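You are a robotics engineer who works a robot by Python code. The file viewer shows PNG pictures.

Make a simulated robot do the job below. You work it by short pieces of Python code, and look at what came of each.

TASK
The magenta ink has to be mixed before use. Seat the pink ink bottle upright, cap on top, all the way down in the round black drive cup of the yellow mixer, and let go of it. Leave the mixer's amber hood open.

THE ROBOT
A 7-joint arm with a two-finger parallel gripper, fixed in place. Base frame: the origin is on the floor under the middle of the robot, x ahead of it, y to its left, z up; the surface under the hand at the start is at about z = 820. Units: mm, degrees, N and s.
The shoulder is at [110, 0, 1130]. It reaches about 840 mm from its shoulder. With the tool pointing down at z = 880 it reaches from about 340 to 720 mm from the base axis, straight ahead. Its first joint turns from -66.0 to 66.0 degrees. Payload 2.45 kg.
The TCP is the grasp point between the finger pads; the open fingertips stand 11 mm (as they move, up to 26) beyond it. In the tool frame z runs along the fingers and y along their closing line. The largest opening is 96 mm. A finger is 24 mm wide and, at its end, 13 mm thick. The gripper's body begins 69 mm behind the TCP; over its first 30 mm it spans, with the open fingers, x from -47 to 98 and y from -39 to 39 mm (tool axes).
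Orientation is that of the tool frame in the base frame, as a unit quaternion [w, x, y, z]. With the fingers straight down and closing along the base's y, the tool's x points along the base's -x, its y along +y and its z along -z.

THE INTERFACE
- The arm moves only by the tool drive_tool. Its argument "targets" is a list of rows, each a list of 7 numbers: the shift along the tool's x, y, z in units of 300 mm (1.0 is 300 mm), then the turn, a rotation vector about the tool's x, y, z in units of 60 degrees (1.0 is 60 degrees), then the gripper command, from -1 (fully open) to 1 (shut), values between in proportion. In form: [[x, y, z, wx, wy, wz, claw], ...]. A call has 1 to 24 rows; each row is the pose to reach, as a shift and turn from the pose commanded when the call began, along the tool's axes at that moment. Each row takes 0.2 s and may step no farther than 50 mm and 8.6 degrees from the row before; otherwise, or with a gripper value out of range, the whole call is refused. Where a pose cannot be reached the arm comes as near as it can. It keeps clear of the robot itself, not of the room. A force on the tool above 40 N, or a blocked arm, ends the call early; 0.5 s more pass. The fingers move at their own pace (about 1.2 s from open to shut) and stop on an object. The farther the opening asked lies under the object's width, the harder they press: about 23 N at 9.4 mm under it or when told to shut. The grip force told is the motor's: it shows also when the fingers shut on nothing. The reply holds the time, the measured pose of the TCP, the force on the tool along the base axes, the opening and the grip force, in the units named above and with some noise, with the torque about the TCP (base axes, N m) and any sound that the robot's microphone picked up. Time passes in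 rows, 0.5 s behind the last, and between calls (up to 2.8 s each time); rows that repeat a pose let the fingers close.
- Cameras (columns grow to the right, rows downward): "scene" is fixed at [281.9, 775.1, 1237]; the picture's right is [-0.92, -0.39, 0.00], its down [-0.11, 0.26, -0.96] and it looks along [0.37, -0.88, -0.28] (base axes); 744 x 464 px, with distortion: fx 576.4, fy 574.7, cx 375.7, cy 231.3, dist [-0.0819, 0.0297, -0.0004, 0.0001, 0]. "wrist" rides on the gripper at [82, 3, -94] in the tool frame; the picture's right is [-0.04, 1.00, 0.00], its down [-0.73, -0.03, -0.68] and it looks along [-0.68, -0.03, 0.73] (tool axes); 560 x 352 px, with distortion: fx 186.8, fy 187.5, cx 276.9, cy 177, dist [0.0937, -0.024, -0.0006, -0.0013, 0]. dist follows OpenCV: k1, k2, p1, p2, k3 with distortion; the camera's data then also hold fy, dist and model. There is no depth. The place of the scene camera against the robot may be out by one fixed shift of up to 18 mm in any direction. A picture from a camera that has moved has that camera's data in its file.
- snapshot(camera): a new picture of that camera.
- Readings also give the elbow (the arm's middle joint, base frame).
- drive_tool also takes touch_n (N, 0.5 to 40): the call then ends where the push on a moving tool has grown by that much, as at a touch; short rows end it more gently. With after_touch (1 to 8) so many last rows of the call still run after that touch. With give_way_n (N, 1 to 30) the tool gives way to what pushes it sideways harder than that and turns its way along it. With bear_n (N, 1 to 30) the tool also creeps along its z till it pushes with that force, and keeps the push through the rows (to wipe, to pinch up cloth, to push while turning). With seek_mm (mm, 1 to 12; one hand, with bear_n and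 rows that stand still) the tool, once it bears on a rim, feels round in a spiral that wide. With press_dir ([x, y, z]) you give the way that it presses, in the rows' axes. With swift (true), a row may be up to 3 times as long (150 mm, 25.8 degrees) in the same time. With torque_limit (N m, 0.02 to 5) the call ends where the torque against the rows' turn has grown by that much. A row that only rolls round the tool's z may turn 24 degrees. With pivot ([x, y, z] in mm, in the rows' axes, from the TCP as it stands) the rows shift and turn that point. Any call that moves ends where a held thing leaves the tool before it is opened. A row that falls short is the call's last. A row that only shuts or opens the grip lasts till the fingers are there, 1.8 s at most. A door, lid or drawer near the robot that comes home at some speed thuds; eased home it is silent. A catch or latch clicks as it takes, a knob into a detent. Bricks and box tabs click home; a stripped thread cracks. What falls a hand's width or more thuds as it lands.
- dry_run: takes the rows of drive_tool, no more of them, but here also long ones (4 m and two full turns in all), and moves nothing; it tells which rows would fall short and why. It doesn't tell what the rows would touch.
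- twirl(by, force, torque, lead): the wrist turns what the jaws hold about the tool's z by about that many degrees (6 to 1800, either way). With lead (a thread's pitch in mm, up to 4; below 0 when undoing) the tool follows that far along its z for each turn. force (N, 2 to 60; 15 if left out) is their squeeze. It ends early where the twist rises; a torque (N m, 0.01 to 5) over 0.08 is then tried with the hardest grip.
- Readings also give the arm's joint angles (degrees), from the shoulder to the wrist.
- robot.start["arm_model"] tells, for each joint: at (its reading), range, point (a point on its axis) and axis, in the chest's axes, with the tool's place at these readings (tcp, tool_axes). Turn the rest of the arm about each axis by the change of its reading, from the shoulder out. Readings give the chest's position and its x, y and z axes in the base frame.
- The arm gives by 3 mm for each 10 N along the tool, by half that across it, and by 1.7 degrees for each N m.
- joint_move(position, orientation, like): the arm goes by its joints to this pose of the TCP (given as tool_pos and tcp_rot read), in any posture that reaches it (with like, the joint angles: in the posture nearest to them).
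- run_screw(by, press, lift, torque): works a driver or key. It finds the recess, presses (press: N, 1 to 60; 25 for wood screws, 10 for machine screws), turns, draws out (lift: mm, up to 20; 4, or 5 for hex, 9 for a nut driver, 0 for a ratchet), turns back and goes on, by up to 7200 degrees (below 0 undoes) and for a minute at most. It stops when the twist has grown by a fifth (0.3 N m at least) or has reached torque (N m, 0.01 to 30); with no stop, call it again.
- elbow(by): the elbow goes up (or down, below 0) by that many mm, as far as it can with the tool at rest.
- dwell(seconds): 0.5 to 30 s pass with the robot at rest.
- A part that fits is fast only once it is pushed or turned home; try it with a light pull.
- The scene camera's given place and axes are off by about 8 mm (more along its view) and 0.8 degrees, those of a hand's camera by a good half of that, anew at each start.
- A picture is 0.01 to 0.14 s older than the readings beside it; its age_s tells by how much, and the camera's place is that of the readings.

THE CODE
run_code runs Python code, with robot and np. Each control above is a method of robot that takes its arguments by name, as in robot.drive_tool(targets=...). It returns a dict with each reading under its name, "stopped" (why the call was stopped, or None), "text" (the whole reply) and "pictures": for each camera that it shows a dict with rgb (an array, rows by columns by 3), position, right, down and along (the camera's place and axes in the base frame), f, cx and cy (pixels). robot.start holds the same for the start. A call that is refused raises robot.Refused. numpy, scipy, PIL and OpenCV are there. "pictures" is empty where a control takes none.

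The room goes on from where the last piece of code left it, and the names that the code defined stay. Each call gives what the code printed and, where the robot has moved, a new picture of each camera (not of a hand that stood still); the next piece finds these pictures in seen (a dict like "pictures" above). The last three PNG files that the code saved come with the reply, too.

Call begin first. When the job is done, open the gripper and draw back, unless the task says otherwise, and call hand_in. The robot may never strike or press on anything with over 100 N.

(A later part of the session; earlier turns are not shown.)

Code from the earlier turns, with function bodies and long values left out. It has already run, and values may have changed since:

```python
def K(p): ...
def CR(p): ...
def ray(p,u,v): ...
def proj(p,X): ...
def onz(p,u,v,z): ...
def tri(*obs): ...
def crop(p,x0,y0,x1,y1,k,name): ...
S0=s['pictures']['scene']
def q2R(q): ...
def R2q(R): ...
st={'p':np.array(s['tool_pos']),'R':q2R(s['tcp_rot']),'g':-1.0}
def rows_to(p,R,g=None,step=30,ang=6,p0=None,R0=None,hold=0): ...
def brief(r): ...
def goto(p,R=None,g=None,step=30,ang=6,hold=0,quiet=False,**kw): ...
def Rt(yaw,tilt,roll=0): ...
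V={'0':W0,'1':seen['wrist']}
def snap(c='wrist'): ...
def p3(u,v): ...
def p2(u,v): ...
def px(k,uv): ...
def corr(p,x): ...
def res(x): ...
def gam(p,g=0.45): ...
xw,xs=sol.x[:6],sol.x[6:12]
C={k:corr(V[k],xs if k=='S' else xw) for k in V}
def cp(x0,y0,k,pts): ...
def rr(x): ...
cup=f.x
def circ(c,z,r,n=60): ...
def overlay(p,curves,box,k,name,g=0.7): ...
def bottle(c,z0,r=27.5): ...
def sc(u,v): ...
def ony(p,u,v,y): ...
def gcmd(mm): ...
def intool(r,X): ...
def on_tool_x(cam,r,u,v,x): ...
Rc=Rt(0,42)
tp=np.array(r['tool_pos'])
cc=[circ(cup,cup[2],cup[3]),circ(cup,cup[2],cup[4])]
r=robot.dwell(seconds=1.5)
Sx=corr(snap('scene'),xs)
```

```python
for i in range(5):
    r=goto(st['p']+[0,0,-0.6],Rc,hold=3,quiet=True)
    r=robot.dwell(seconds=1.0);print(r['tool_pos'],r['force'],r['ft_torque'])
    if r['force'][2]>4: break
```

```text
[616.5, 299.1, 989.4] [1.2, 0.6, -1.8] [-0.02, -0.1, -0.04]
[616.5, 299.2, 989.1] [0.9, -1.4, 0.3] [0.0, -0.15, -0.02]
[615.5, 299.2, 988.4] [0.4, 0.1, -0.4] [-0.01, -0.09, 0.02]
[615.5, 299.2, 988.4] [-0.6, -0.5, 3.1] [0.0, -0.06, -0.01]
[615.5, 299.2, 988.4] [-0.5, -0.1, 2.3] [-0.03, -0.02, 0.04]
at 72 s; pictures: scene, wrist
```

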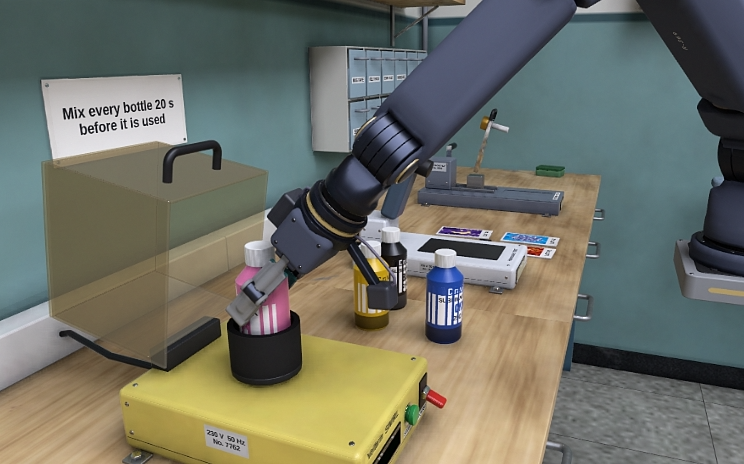

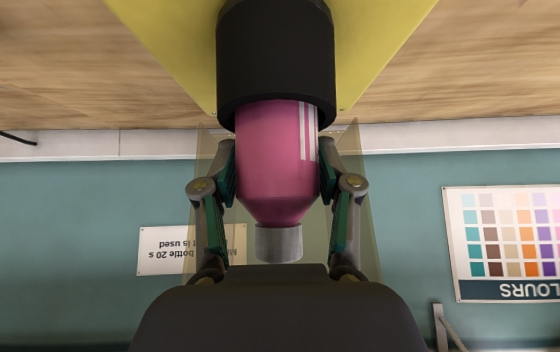

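```python
r=goto(st['p']+[0,0,0.8],Rc,hold=1,quiet=True)
r=goto(st['p'],Rc,g=gcmd(60),hold=4)
r=goto(st['p'],Rc,g=gcmd(84),hold=4)
r=robot.dwell(seconds=1.0);brief(r)
crop(gam(snap(),0.55),150,0,410,280,4,'a.png')
```

```text
{'t': 74.3, 'tool_pos': [615.3, 299.2, 988.4], 'tcp_rot': [0.356, -0.001, 0.935, -0.001], 'force': [0.1, -0.3, -0.9], 'ft_torque': [0.01, -0.01, 0.01], 'finger_gap': 60.0, 'grasp_force': 0.1, 'joint angles': [-51.5, 44.6, -17.0, 92.4, -51.9, 19.2, 88.5], 'elbow': [270.9, 184.9, 1341.4], 'stopped': None}
{'t': 76.1, 'tool_pos': [615.3, 299.2, 988.4], 'tcp_rot': [0.356, -0.001, 0.935, -0.001], 'force': [-0.1, -0.5, 0.2], 'ft_torque': [0.0, -0.01, 0.02], 'finger_gap': 83.8, 'grasp_force': 0.0, 'joint angles': [-51.5, 44.6, -17.0, 92.4, -51.9, 19.2, 88.5], 'elbow': [270.9, 184.9, 1341.4], 'stopped': None}
{'t': 77.1, 'tool_pos': [615.3, 299.2, 988.4], 'tcp_rot': [0.356, 0.0, 0.934, -0.001], 'force': [0.3, -0.3, 0.3], 'ft_torque': [0.0, 0.01, 0.0], 'finger_gap': 83.8, 'grasp_force': 0.1, 'joint angles': [-51.5, 44.6, -17.0, 92.4, -51.9, 19.2, 88.5], 'elbow': [270.9, 184.9, 1341.4], 'stopped': None}
at 77 s; pictures: scene, wrist, a.png
```

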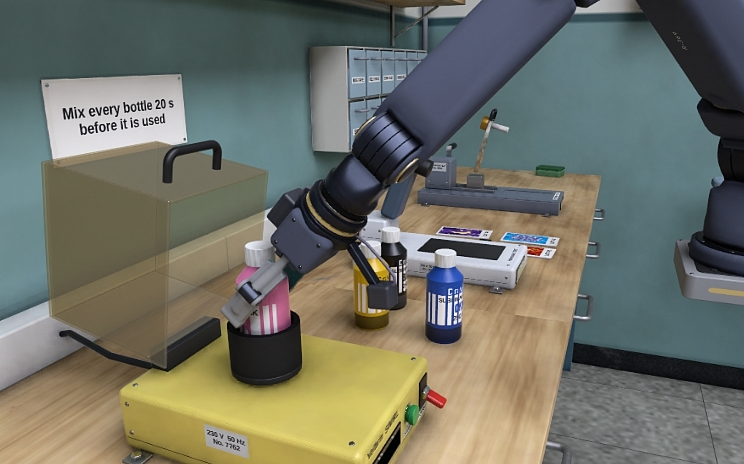

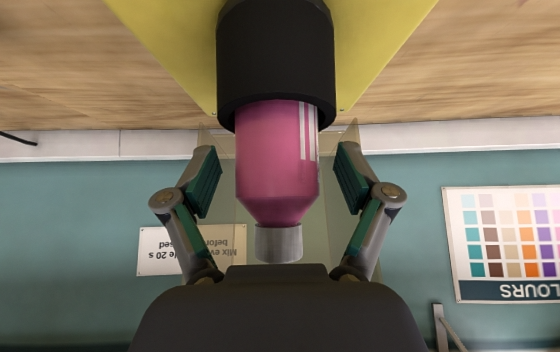

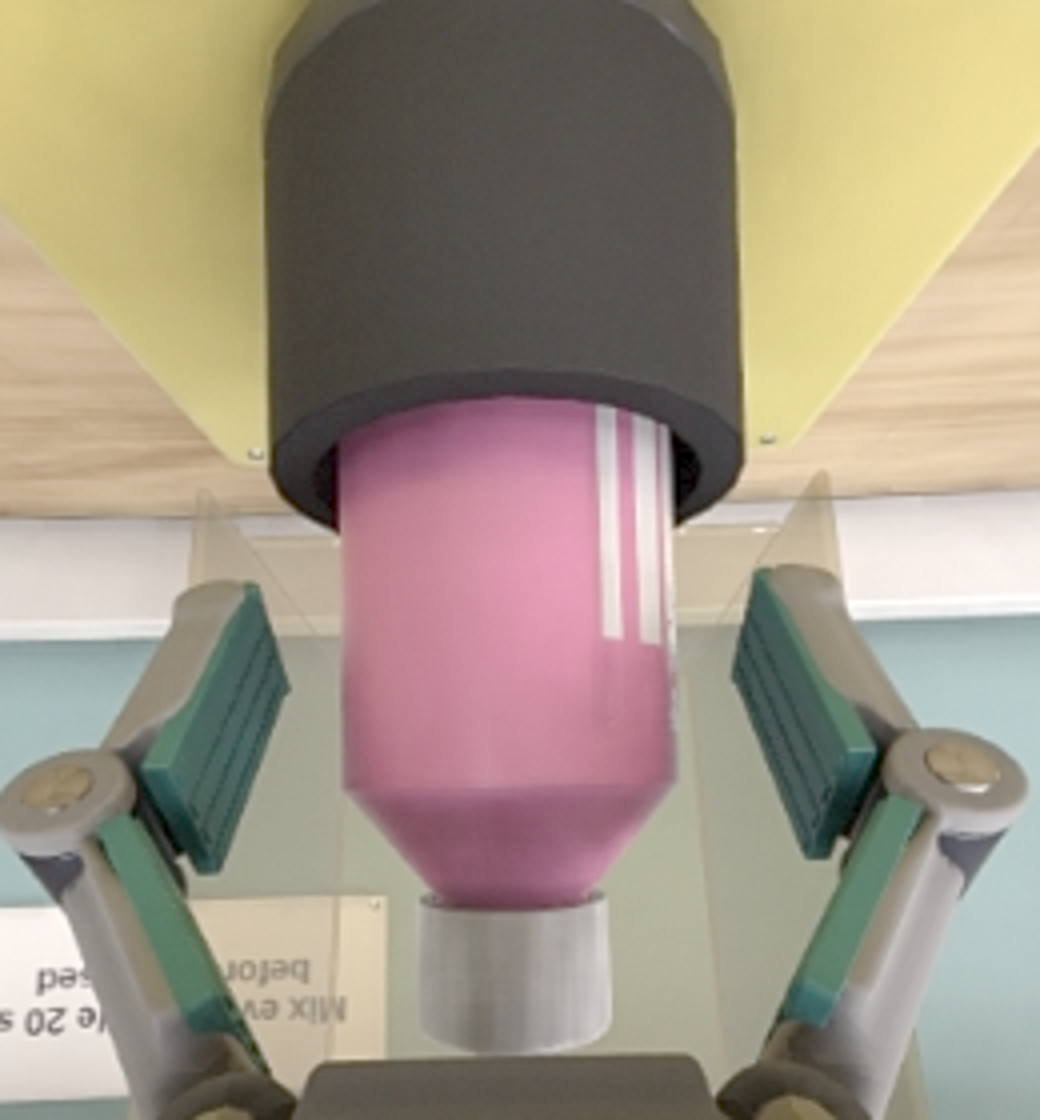

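```python
r=goto(st['p']-Rc[:,2]*90,Rc,step=6,touch_n=5)
r=goto([480,260,1150],Rt(0,15),g=-1.0,step=15,ang=3,hold=2)
robot.dwell(seconds=2)
Sx=corr(snap('scene'),xs); Wx=corr(snap(),xw)
overlay(Sx,[circ(cup,cup[2],cup[3])]+bottle(cup,907,28),(190,220,350,395),5,'b.png',0.7)
crop(np.vstack([S0['rgb'][110:464],Sx['rgb'][110:464]]),0,0,620,708,2,'a.png')
crop(Wx,180,20,420,260,4,'c.png')
```

```text
{'t': 81.1, 'tool_pos': [554.7, 301.9, 1055.7], 'tcp_rot': [0.356, -0.001, 0.934, -0.001], 'force': [0.2, 0.7, -0.3], 'ft_torque': [0.0, 0.03, -0.01], 'finger_gap': 83.8, 'grasp_force': 0.0, 'joint angles': [-52.4, 30.4, -9.7, 101.8, -56.3, 28.5, 91.4], 'elbow': [226.6, 144.5, 1395.0], 'stopped': None}
{'t': 83.3, 'tool_pos': [479.7, 259.3, 1149.7], 'tcp_rot': [0.127, -0.002, 0.992, 0.001], 'force': [0.2, -0.1, 0.6], 'ft_torque': [0.02, 0.01, 0.01], 'finger_gap': 95.9, 'grasp_force': 0.1, 'joint angles': [-30.9, 16.7, 10.5, 92.8, -14.2, 60.1, 46.3], 'elbow': [210.8, 67.2, 1428.8], 'stopped': None}
at 85 s; pictures: scene, wrist, b.png, a.png, c.png
```

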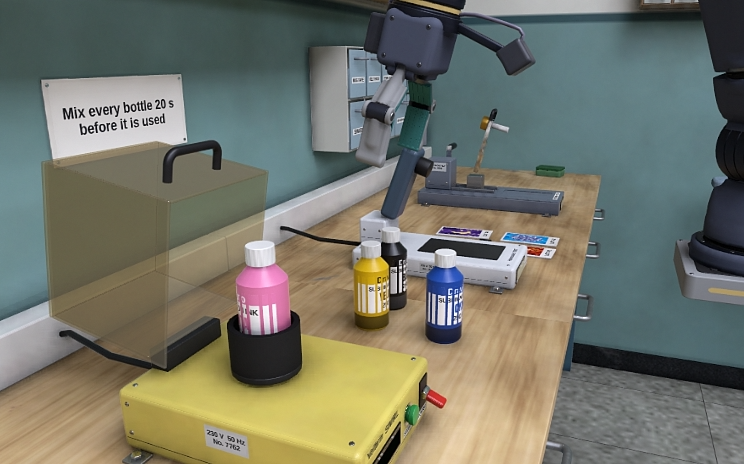

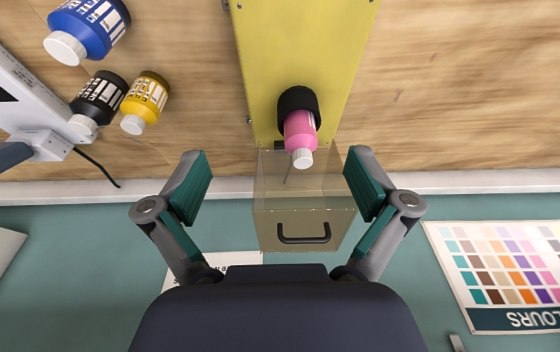

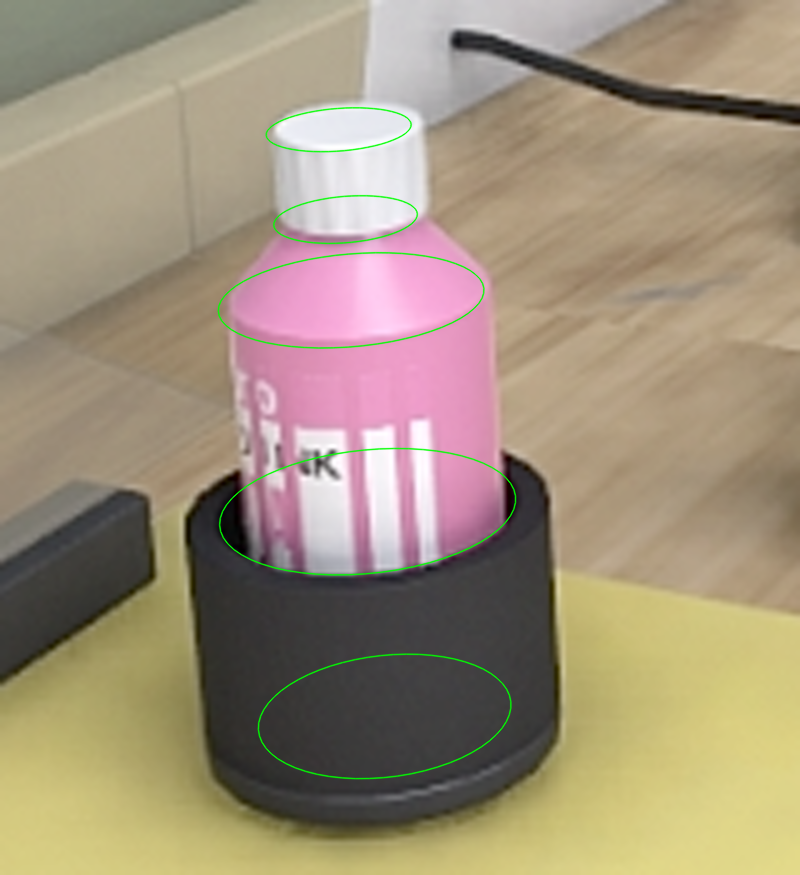

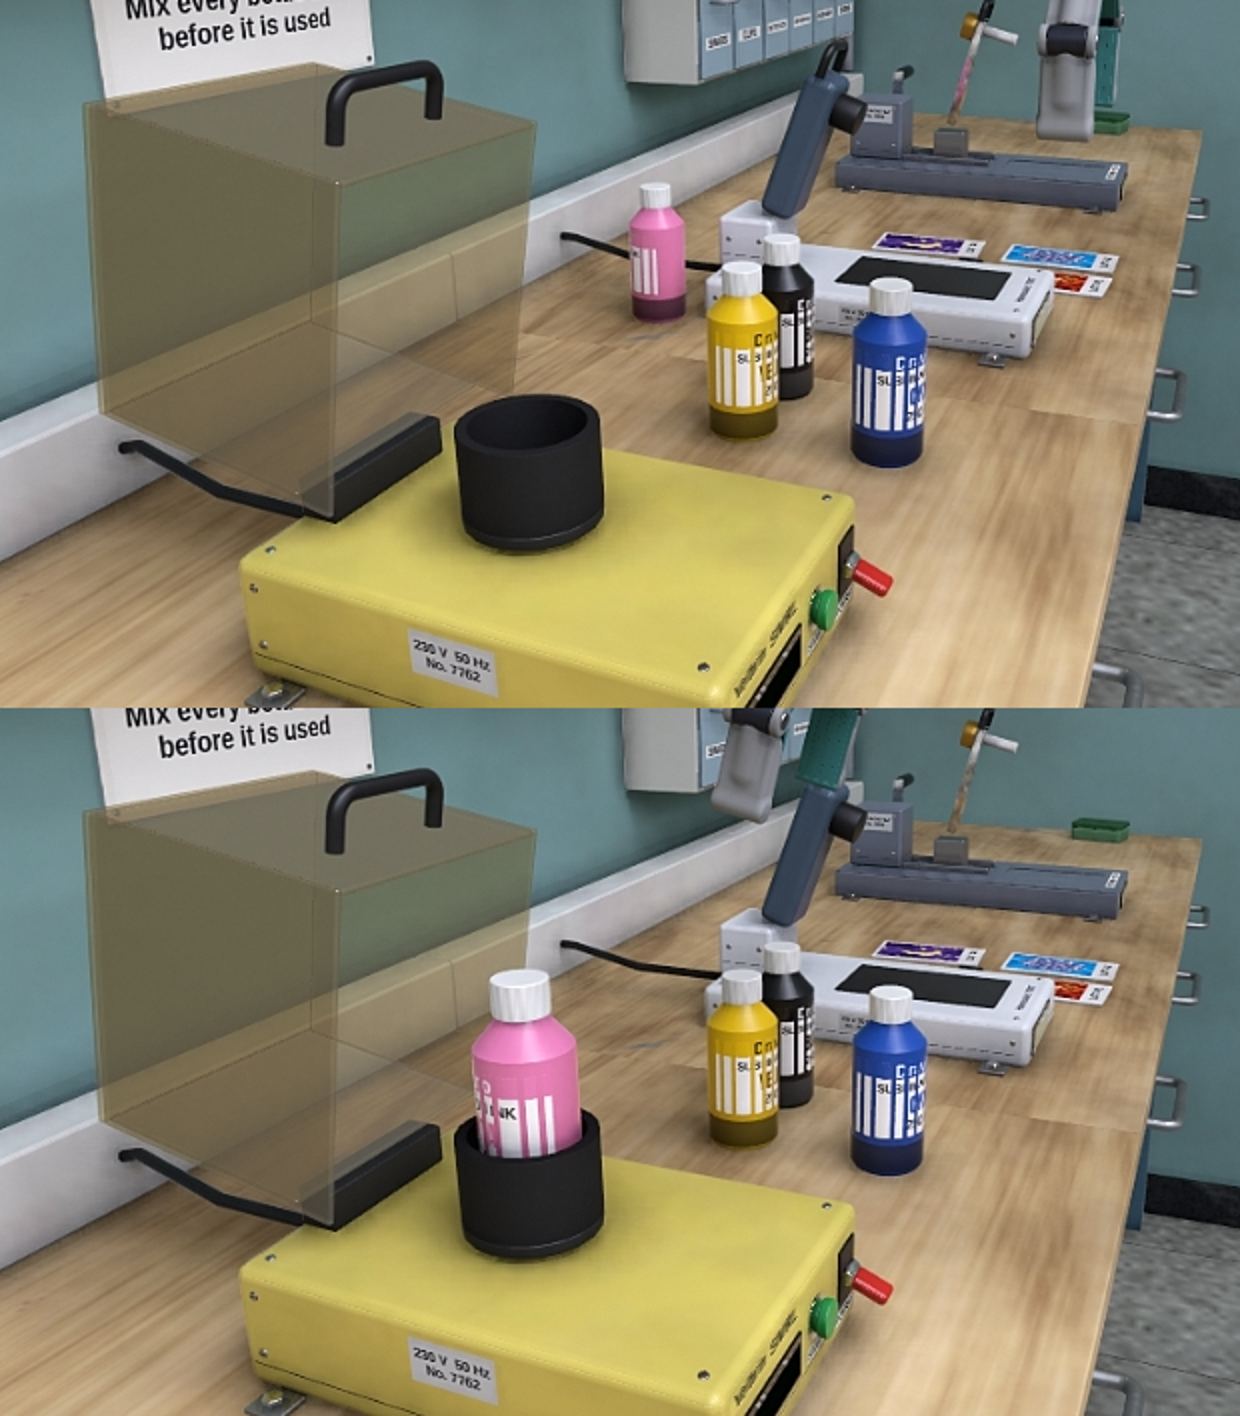

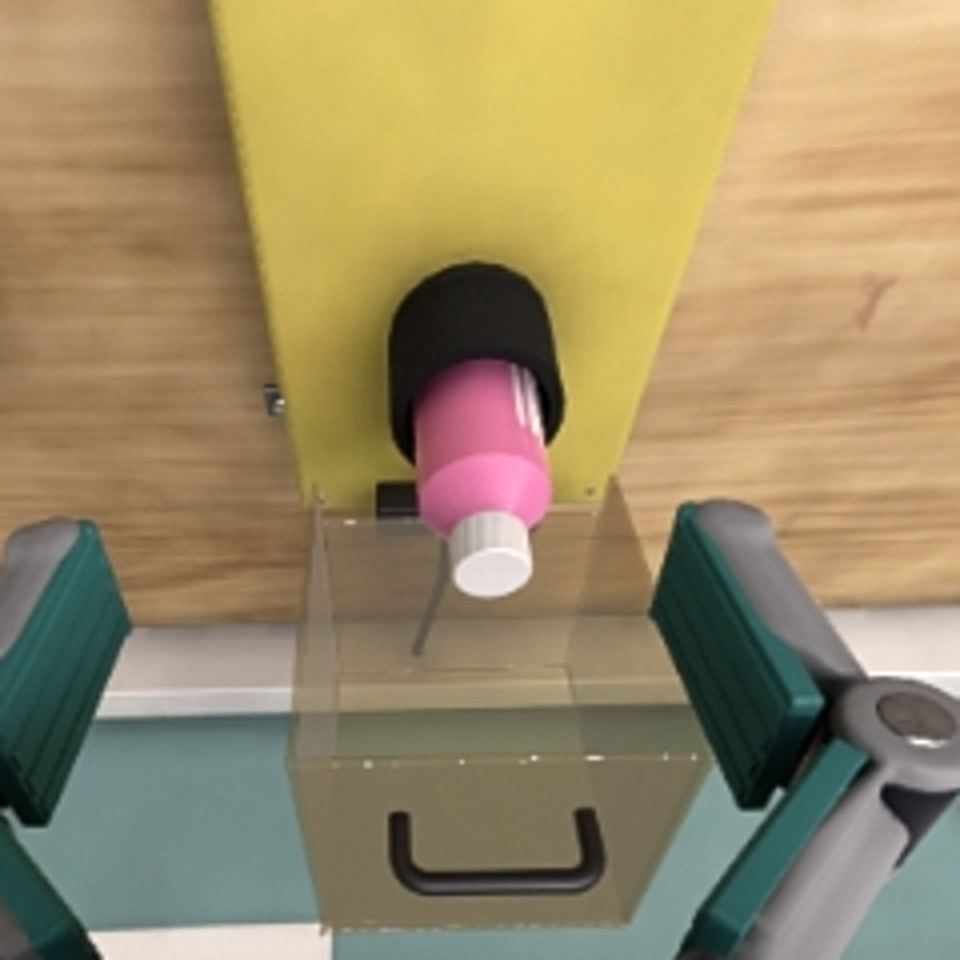

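Request:
hand_in()

```text
Handed in.
```

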